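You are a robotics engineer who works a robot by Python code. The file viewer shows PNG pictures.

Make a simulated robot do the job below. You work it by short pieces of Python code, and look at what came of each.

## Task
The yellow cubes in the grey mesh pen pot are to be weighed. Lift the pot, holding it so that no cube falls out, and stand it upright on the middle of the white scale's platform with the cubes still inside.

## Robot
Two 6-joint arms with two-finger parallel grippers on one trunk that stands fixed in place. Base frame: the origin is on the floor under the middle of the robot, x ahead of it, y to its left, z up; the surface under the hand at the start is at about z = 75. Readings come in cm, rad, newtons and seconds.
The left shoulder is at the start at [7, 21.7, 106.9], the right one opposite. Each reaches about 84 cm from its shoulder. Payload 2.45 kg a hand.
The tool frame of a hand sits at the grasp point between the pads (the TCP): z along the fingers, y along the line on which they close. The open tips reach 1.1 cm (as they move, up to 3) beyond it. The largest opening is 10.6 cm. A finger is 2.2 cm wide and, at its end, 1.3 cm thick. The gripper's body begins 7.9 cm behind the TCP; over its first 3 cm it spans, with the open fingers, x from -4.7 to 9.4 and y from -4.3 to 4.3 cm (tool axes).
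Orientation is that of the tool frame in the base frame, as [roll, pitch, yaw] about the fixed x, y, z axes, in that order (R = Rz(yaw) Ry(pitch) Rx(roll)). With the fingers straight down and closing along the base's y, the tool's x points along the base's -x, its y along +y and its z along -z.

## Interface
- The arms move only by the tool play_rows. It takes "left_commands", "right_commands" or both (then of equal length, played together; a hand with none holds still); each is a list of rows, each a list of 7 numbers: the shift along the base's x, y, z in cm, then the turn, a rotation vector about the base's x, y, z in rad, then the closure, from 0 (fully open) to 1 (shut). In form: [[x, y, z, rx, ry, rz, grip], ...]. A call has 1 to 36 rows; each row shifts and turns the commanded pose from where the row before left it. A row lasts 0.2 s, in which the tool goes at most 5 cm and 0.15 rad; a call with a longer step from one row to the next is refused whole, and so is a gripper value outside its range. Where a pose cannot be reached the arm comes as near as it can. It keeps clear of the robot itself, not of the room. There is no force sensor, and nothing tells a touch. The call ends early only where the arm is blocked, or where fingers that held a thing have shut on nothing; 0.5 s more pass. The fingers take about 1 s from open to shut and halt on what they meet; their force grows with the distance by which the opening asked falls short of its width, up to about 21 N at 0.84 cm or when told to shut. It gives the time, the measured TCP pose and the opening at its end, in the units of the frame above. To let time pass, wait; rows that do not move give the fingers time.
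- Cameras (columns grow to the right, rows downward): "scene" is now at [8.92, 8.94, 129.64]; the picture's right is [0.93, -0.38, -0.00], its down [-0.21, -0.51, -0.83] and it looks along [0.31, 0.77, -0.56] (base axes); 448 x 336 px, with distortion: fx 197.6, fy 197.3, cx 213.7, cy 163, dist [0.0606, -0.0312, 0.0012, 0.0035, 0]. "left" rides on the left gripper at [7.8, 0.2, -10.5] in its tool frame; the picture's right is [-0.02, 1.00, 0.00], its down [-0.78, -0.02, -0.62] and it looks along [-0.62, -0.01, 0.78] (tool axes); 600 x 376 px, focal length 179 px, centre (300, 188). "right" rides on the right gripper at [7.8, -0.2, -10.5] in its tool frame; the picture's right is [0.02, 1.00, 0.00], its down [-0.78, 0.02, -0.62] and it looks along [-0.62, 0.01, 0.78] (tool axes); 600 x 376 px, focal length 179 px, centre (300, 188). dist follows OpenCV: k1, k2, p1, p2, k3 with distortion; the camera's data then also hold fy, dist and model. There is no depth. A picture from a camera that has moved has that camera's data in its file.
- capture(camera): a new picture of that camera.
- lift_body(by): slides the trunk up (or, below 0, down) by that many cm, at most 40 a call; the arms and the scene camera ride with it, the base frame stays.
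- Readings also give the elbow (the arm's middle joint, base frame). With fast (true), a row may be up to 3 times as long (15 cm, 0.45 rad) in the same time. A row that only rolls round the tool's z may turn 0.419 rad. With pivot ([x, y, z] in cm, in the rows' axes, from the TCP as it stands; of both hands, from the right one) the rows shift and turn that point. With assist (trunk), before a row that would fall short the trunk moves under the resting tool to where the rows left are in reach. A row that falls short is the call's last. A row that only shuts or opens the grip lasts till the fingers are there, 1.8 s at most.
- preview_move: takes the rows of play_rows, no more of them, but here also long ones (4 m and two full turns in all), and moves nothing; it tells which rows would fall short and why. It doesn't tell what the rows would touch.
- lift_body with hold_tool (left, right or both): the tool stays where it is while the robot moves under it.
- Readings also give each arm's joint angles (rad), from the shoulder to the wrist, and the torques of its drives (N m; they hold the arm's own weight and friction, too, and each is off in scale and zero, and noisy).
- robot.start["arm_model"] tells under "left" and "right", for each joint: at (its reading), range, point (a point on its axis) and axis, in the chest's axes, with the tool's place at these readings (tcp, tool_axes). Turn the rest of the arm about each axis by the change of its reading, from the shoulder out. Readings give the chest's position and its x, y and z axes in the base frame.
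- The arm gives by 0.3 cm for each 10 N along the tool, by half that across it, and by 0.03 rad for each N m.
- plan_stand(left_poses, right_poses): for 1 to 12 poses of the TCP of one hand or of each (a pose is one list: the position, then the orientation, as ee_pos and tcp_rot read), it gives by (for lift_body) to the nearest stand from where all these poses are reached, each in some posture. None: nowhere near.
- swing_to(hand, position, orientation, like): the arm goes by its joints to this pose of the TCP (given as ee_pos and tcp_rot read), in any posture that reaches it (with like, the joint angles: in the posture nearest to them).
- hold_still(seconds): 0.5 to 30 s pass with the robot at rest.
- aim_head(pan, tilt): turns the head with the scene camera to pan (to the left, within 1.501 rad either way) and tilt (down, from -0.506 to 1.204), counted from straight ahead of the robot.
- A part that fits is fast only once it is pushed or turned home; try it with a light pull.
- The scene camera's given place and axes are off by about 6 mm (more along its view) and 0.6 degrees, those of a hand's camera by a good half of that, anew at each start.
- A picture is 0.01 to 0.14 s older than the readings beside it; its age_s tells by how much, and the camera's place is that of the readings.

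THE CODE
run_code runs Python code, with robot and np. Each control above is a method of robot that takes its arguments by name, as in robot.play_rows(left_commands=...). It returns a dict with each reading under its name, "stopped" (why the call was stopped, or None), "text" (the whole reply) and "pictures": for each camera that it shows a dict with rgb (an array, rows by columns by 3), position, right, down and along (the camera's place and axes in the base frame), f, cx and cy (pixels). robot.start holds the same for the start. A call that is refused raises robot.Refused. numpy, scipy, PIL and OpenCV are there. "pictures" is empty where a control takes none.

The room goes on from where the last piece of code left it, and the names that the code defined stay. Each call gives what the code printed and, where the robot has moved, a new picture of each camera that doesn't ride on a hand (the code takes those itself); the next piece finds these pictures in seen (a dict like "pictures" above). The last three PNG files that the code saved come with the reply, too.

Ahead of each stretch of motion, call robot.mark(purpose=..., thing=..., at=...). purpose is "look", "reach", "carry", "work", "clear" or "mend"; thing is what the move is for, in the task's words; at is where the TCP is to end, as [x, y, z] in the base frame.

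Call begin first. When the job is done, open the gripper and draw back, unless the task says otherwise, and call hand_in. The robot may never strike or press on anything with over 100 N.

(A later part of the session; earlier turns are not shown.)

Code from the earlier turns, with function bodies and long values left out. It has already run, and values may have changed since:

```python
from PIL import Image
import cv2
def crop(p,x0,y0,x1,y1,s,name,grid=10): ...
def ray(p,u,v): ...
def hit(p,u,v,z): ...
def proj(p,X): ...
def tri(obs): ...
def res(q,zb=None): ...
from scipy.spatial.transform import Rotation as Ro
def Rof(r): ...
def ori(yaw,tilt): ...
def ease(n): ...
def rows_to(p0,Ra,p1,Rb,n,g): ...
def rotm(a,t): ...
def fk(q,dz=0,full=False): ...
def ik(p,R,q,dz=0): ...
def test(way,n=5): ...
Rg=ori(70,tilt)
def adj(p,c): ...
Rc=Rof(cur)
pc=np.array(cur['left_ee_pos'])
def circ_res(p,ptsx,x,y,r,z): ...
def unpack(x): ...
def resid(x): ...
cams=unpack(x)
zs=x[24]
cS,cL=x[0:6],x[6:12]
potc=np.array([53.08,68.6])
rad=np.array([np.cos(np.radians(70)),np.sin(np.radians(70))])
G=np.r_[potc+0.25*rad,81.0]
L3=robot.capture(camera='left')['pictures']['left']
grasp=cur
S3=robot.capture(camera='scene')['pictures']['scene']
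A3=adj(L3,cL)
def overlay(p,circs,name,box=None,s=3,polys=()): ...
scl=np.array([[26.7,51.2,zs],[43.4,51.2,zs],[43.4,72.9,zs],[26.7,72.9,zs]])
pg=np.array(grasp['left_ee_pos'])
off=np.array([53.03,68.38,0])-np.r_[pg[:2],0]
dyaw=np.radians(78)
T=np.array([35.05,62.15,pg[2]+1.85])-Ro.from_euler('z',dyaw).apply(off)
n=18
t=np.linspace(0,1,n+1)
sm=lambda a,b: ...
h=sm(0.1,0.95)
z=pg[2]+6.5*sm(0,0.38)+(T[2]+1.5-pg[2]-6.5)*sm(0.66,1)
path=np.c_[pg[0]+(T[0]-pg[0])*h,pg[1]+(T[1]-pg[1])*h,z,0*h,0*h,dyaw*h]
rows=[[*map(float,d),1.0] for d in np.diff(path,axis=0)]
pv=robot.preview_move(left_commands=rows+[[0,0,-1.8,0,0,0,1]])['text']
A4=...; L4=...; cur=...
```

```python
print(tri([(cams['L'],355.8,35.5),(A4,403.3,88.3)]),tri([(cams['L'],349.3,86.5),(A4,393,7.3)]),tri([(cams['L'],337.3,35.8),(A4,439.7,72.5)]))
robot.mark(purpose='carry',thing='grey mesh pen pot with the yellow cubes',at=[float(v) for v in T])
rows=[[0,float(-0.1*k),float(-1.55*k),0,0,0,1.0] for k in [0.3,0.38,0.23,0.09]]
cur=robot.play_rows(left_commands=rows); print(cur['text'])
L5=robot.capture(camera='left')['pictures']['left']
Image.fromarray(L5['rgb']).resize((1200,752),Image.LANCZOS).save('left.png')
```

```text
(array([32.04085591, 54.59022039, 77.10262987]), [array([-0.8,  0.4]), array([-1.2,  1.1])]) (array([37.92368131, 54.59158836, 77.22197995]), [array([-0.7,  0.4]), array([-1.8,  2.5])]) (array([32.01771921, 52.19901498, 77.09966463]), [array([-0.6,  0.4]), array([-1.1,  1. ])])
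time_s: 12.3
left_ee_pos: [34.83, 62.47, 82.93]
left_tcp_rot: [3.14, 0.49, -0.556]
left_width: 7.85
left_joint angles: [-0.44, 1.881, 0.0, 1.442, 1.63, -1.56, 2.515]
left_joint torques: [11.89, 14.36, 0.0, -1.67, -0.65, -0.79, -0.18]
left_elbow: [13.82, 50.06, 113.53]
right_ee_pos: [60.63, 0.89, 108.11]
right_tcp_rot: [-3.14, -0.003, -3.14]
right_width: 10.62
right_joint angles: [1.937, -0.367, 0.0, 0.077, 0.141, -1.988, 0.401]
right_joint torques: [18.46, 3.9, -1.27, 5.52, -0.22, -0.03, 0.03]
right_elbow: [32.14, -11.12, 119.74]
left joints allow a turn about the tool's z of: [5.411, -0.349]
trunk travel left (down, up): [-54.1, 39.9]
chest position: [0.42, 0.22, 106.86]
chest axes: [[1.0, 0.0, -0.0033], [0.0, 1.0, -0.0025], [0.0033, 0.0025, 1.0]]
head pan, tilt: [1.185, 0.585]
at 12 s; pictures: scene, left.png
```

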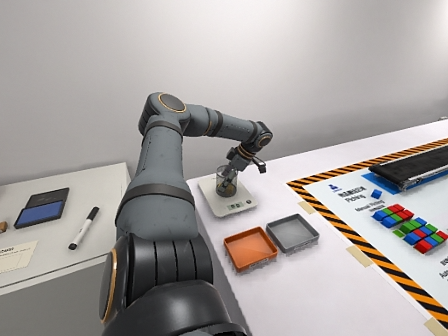

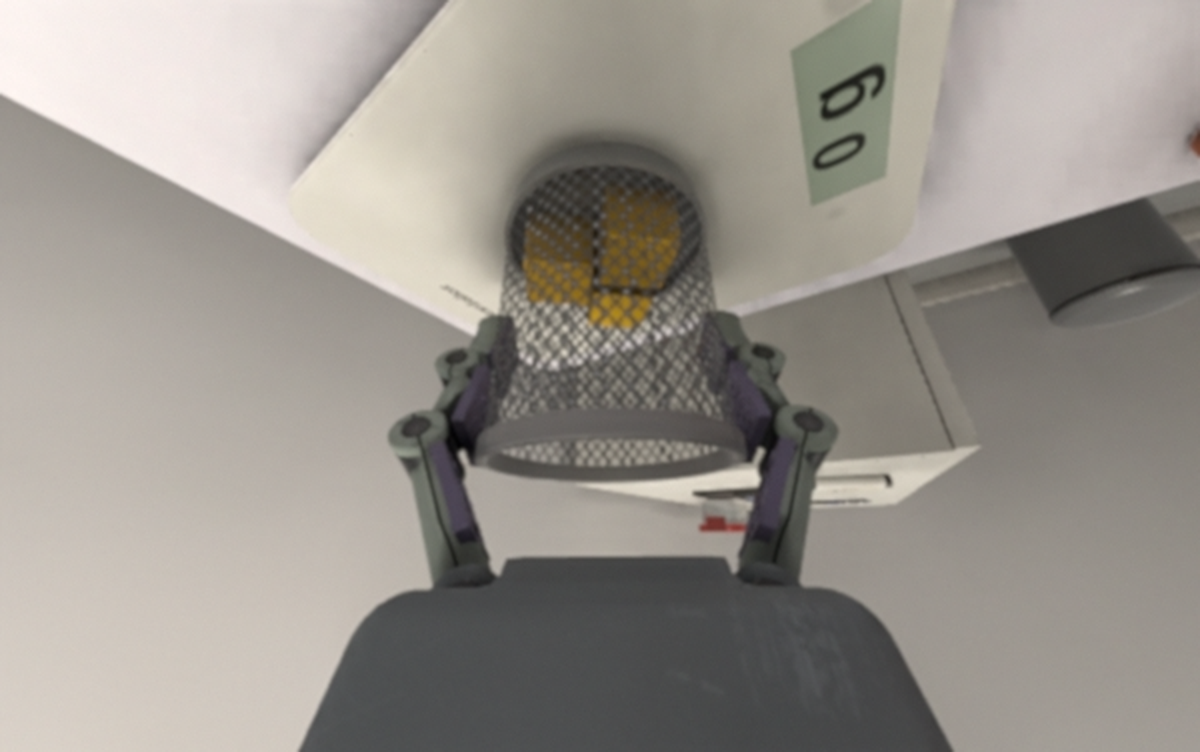

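```python
L6=robot.capture(camera='left')['pictures']['left']
ims=[np.array(Image.fromarray(p['rgb'][45:175,240:370]).resize((520,520),Image.BICUBIC)) for p in (L3,L4,L6)]
Image.fromarray(np.hstack(ims)).save('a.png')
for p in (L3,L4,L5,L6): print(p['rgb'][58:88,296:312].mean((1,2)).round(0).astype(int))
g=lambda p:cv2.cvtColor(p['rgb'],cv2.COLOR_RGB2GRAY).astype(np.float32)[84:100,280:330]
for p in (L3,L5,L6): print(cv2.phaseCorrelate(g(L4),g(p)))
crop(L6,370,0,480,130,5,'b.png')
crop(seen['scene'],185,135,285,225,9,'c.png')
```

```text
[125 122 119 116 112 106  98  90  83  76  71  68  65  61  60  61  62  64  66  68  70  71  70  70  66  59  54  55  55  55]
[102  98  96  94  92  89  86  82  80  76  75  77  83  86  87  87  87  86  86  87  87  87  85  83  77  66  60  58  57  58]
[135 132 130 127 124 121 116 109 103  98  95  90  83  75  72  73  75  75  77  79  80  82  83  83  76  64  57  55  56  56]
[131 128 126 123 121 117 112 106 100  95  92  88  81  73  70  71  72  73  75  76  77  79  81  80  74  62  55  54  54  54]
((0.5199573379722047, 0.0506654760990255), 0.9621710747480392)
((-0.08993722441745078, -0.09533327120127133), 0.8406153756380081)
((-0.02144979200668473, -0.1103914778150461), 0.8937457746267319)
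at 12 s; pictures: a.png, b.png, c.png
```

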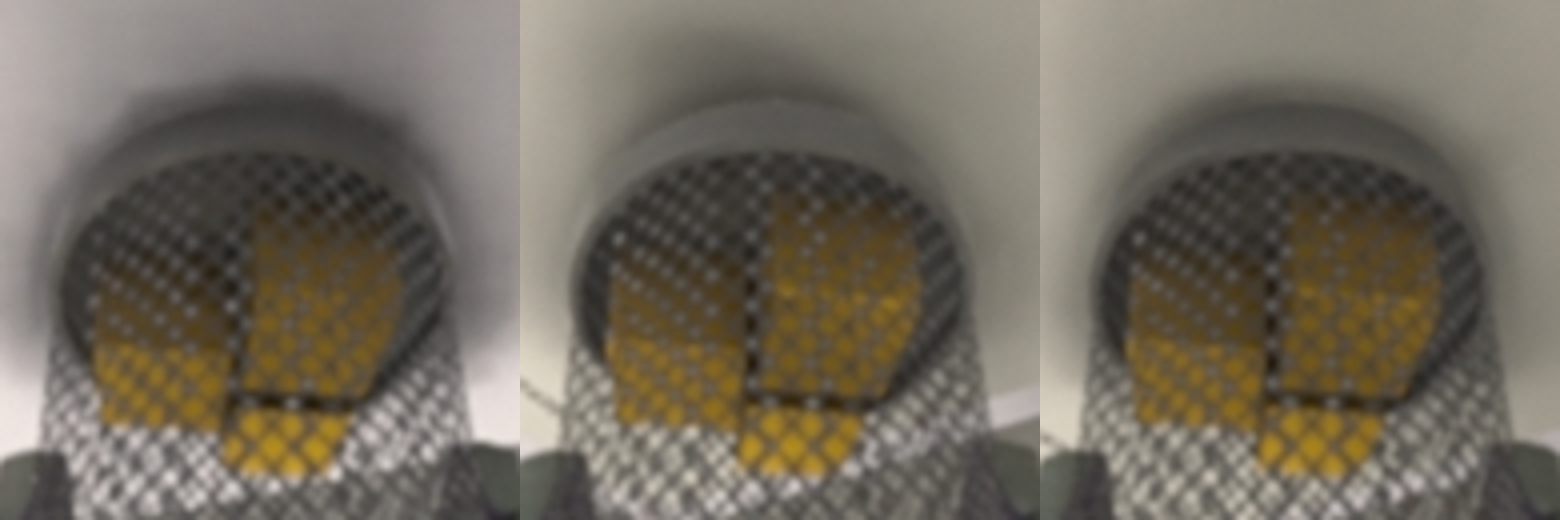

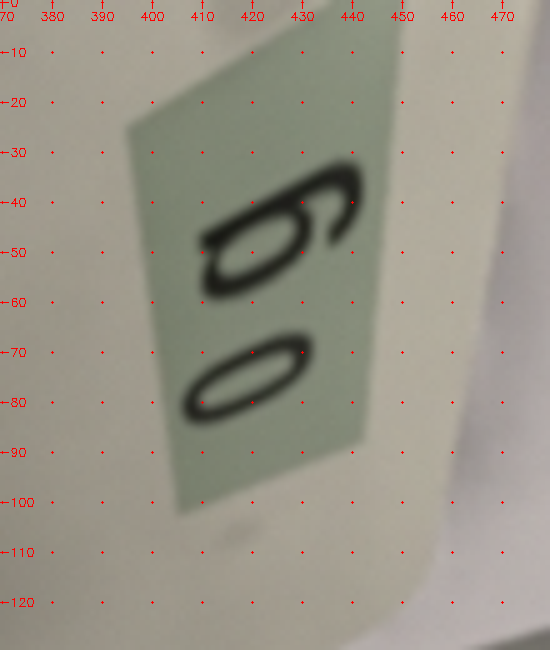

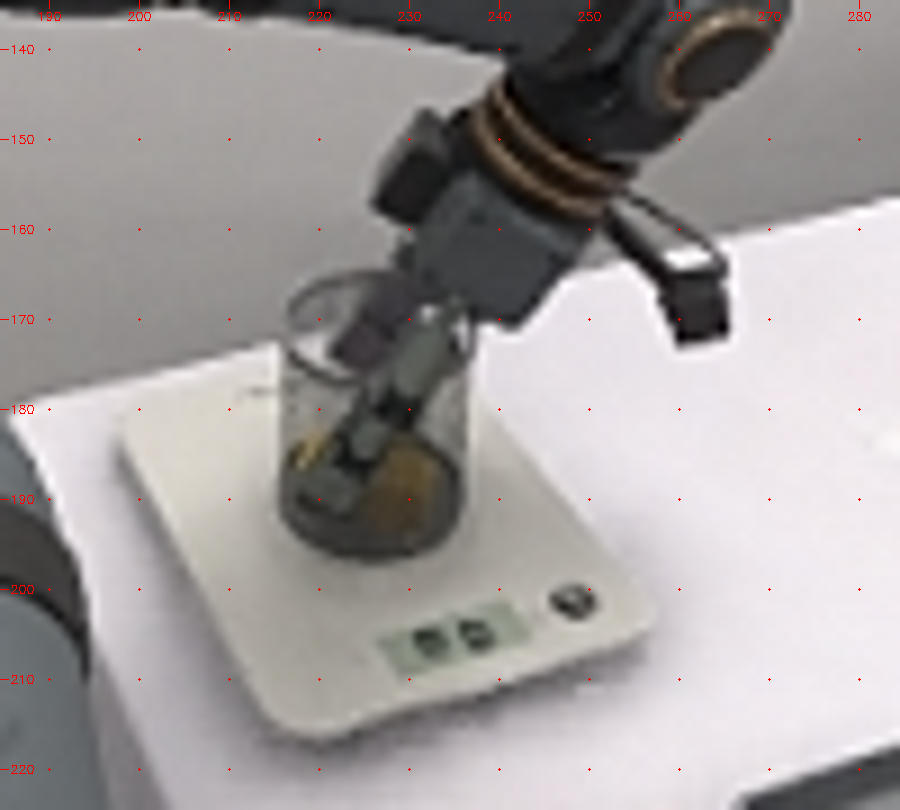

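```python
cur=robot.play_rows(left_commands=[[0,0,-0.15,0,0,0,1.0],[0,0,-0.1,0,0,0,1.0]]); print(cur['text'])
L7=robot.capture(camera='left')['pictures']['left']
Image.fromarray(L7['rgb']).resize((1200,752),Image.LANCZOS).save('left.png')
print(cv2.phaseCorrelate(g(L4),g(L7)))
g2=lambda p:cv2.cvtColor(p['rgb'],cv2.COLOR_RGB2GRAY).astype(np.float32)[20:110,390:455]
print(cv2.phaseCorrelate(g2(L6),g2(L7)))
```

```text
time_s: 12.8
left_ee_pos: [34.69, 62.38, 82.79]
left_tcp_rot: [3.139, 0.49, -0.558]
left_width: 7.85
left_joint angles: [-0.445, 1.883, 0.0, 1.44, 1.632, -1.557, 2.513]
left_joint torques: [10.34, 11.81, 0.2, -1.47, -0.4, -0.62, -0.13]
left_elbow: [13.82, 50.06, 113.53]
right_ee_pos: [60.66, 0.87, 108.06]
right_tcp_rot: [-3.14, -0.003, -3.14]
right_width: 10.62
right_joint angles: [1.937, -0.367, 0.0, 0.077, 0.141, -1.988, 0.401]
right_joint torques: [18.27, 3.99, -1.39, 5.22, -0.16, 0.01, 0.01]
right_elbow: [32.14, -11.12, 119.74]
left joints allow a turn about the tool's z of: [5.411, -0.349]
trunk travel left (down, up): [-54.1, 39.9]
chest position: [0.39, 0.16, 106.88]
chest axes: [[1.0, 0.0, -0.003], [0.0, 1.0, -0.0018], [0.003, 0.0018, 1.0]]
head pan, tilt: [1.185, 0.585]
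((-0.1407949864224527, -0.053077161639278), 0.9250613820552825)
((0.34536570158938673, -1.2241349810342896), 0.23040539040977573)
at 13 s; pictures: scene, left.png
```

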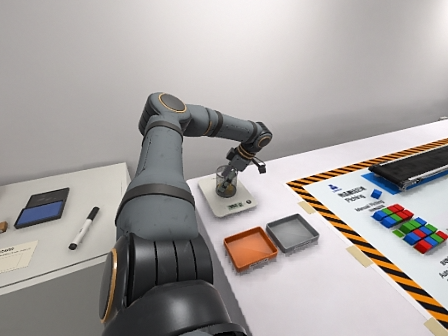

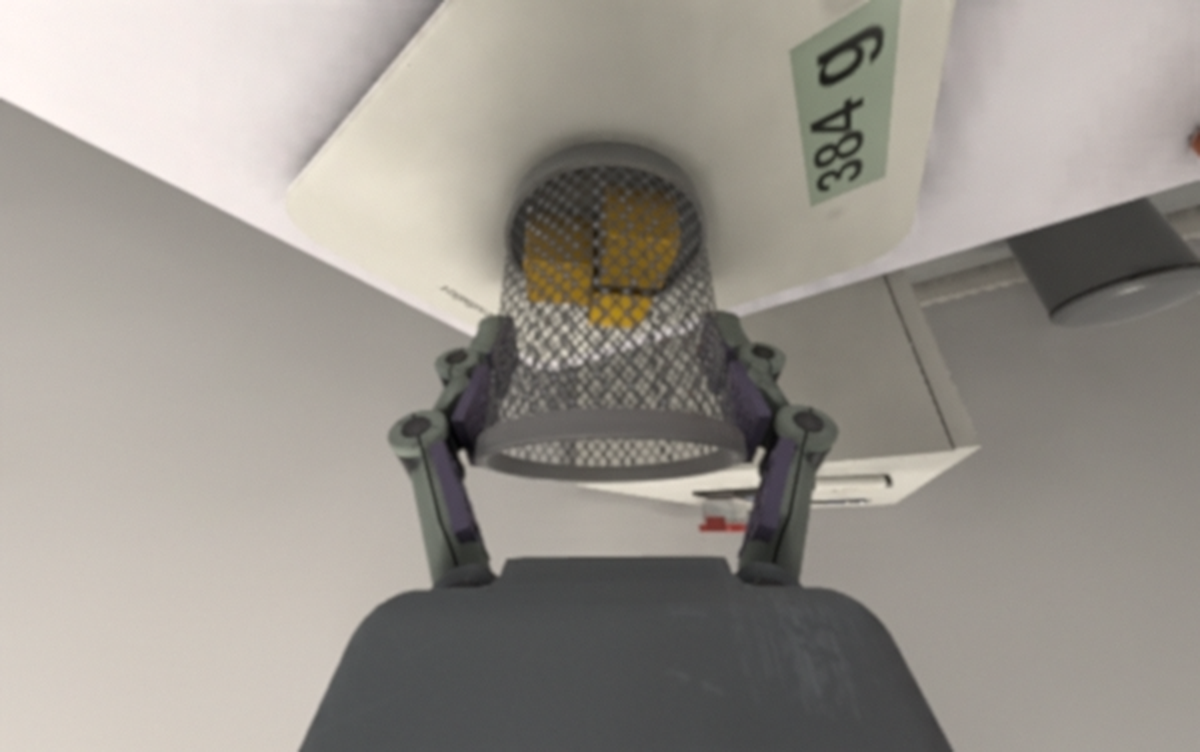

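```python
pc=np.array(cur['left_ee_pos']); Rc=Rof(cur); E=pc-17*Rc.apply([0,0,1])
rows=[[0,0,0,0,0,0,0.0]]+rows_to(pc,Rc,E,Rc,8,0.0)
pv=robot.preview_move(left_commands=rows)['text']; print(pv)
if 'fall short' not in pv:
    robot.mark(purpose='clear',thing='grey mesh pen pot',at=[float(v) for v in E])
    cur=robot.play_rows(left_commands=rows); print(cur['text'])
    L8=robot.capture(camera='left')['pictures']['left']; S8=robot.capture(camera='scene')['pictures']['scene']
    overlay(adj(L8,cL),[(35.05,62.05,4.1,76.95),(35.05,62.05,4.1,86.7)],'a.png',(150,0,480,200),4,[scl])
    overlay(adj(S8,cS),[(35.05,62.05,4.1,76.95),(35.05,62.05,4.1,86.7)],'b.png',(180,140,330,280),7,[scl])
```

```text
every row is in reach
time_s: 15.5
left_ee_pos: [41.44, 58.17, 97.64]
left_tcp_rot: [3.14, 0.49, -0.558]
left_width: 10.54
left_joint angles: [-0.499, 2.328, 0.0, 1.251, 2.075, -1.653, 2.379]
left_joint torques: [14.46, 11.04, -0.09, -4.54, -0.52, -0.74, -0.25]
left_elbow: [19.33, 43.35, 123.2]
right_ee_pos: [60.73, 0.79, 108.14]
right_tcp_rot: [-3.14, -0.003, -3.14]
right_width: 10.62
right_joint angles: [1.927, -0.368, 0.0, 0.098, 0.138, -1.998, 0.403]
right_joint torques: [18.67, 3.73, -1.23, 5.29, -0.19, 0.02, -0.01]
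right_elbow: [31.93, -10.9, 119.24]
left joints allow a turn about the tool's z of: [5.236, -0.524]
trunk travel left (down, up): [-54.1, 39.9]
chest position: [0.44, 0.16, 106.86]
chest axes: [[1.0, 0.0, -0.0035], [0.0, 1.0, -0.0019], [0.0035, 0.0019, 1.0]]
head pan, tilt: [1.185, 0.585]
at 15 s; pictures: scene, a.png, b.png
```

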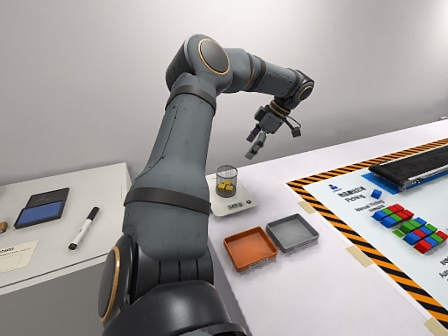

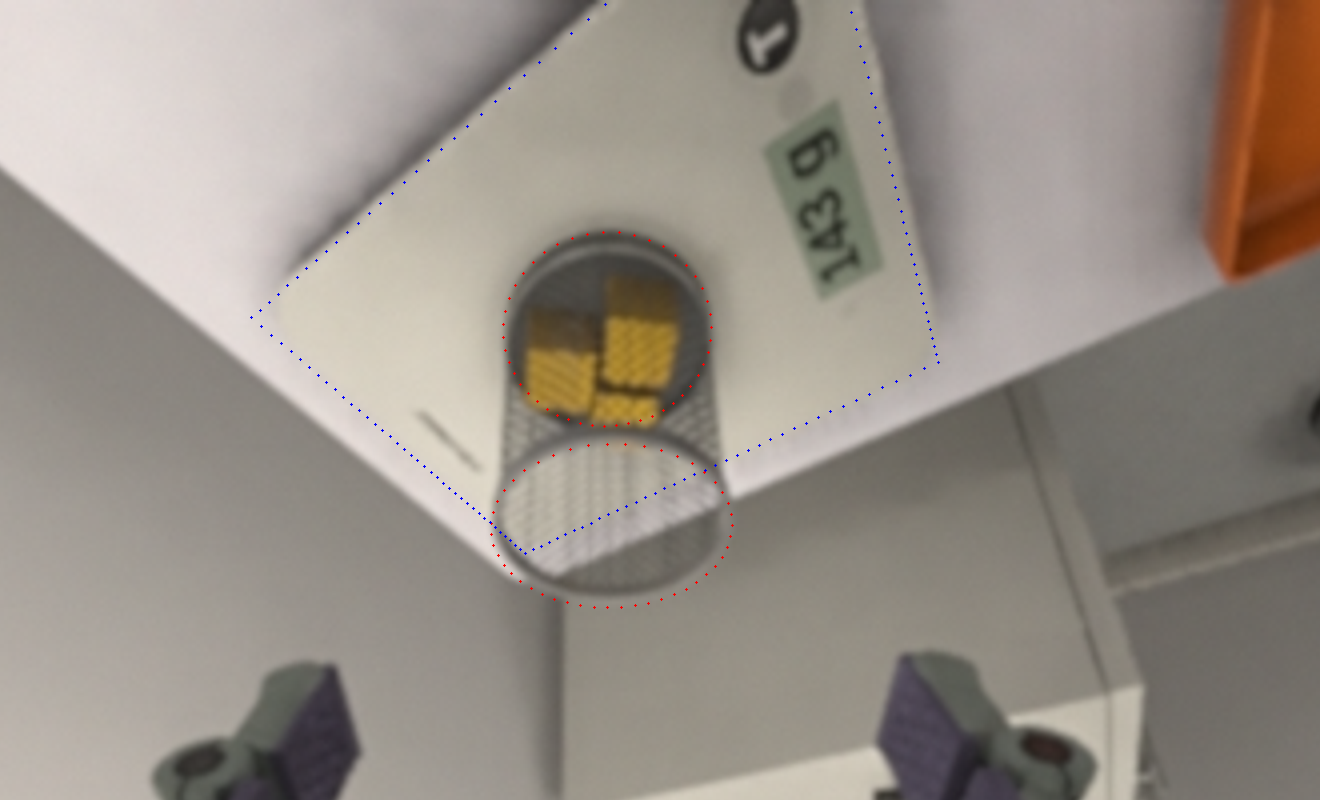

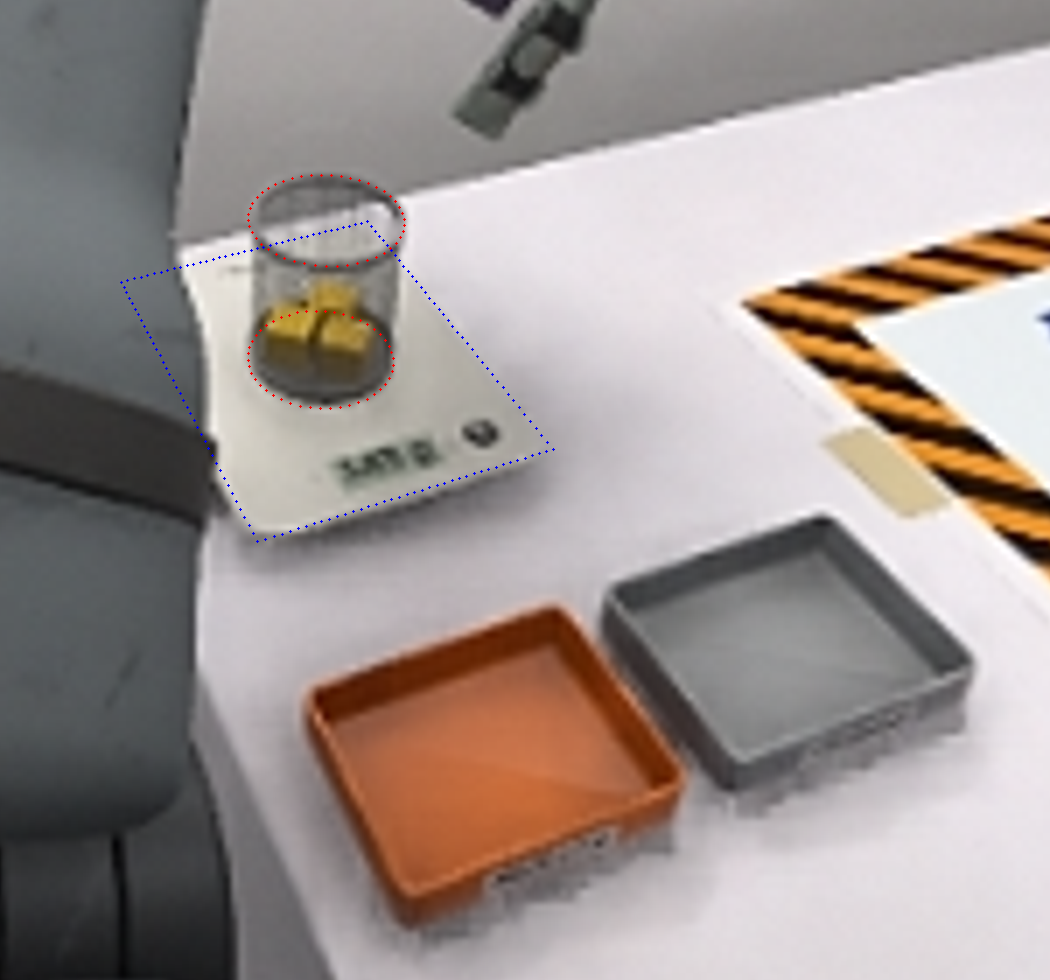

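Request:
hand_in()

```text
Handed in.
```

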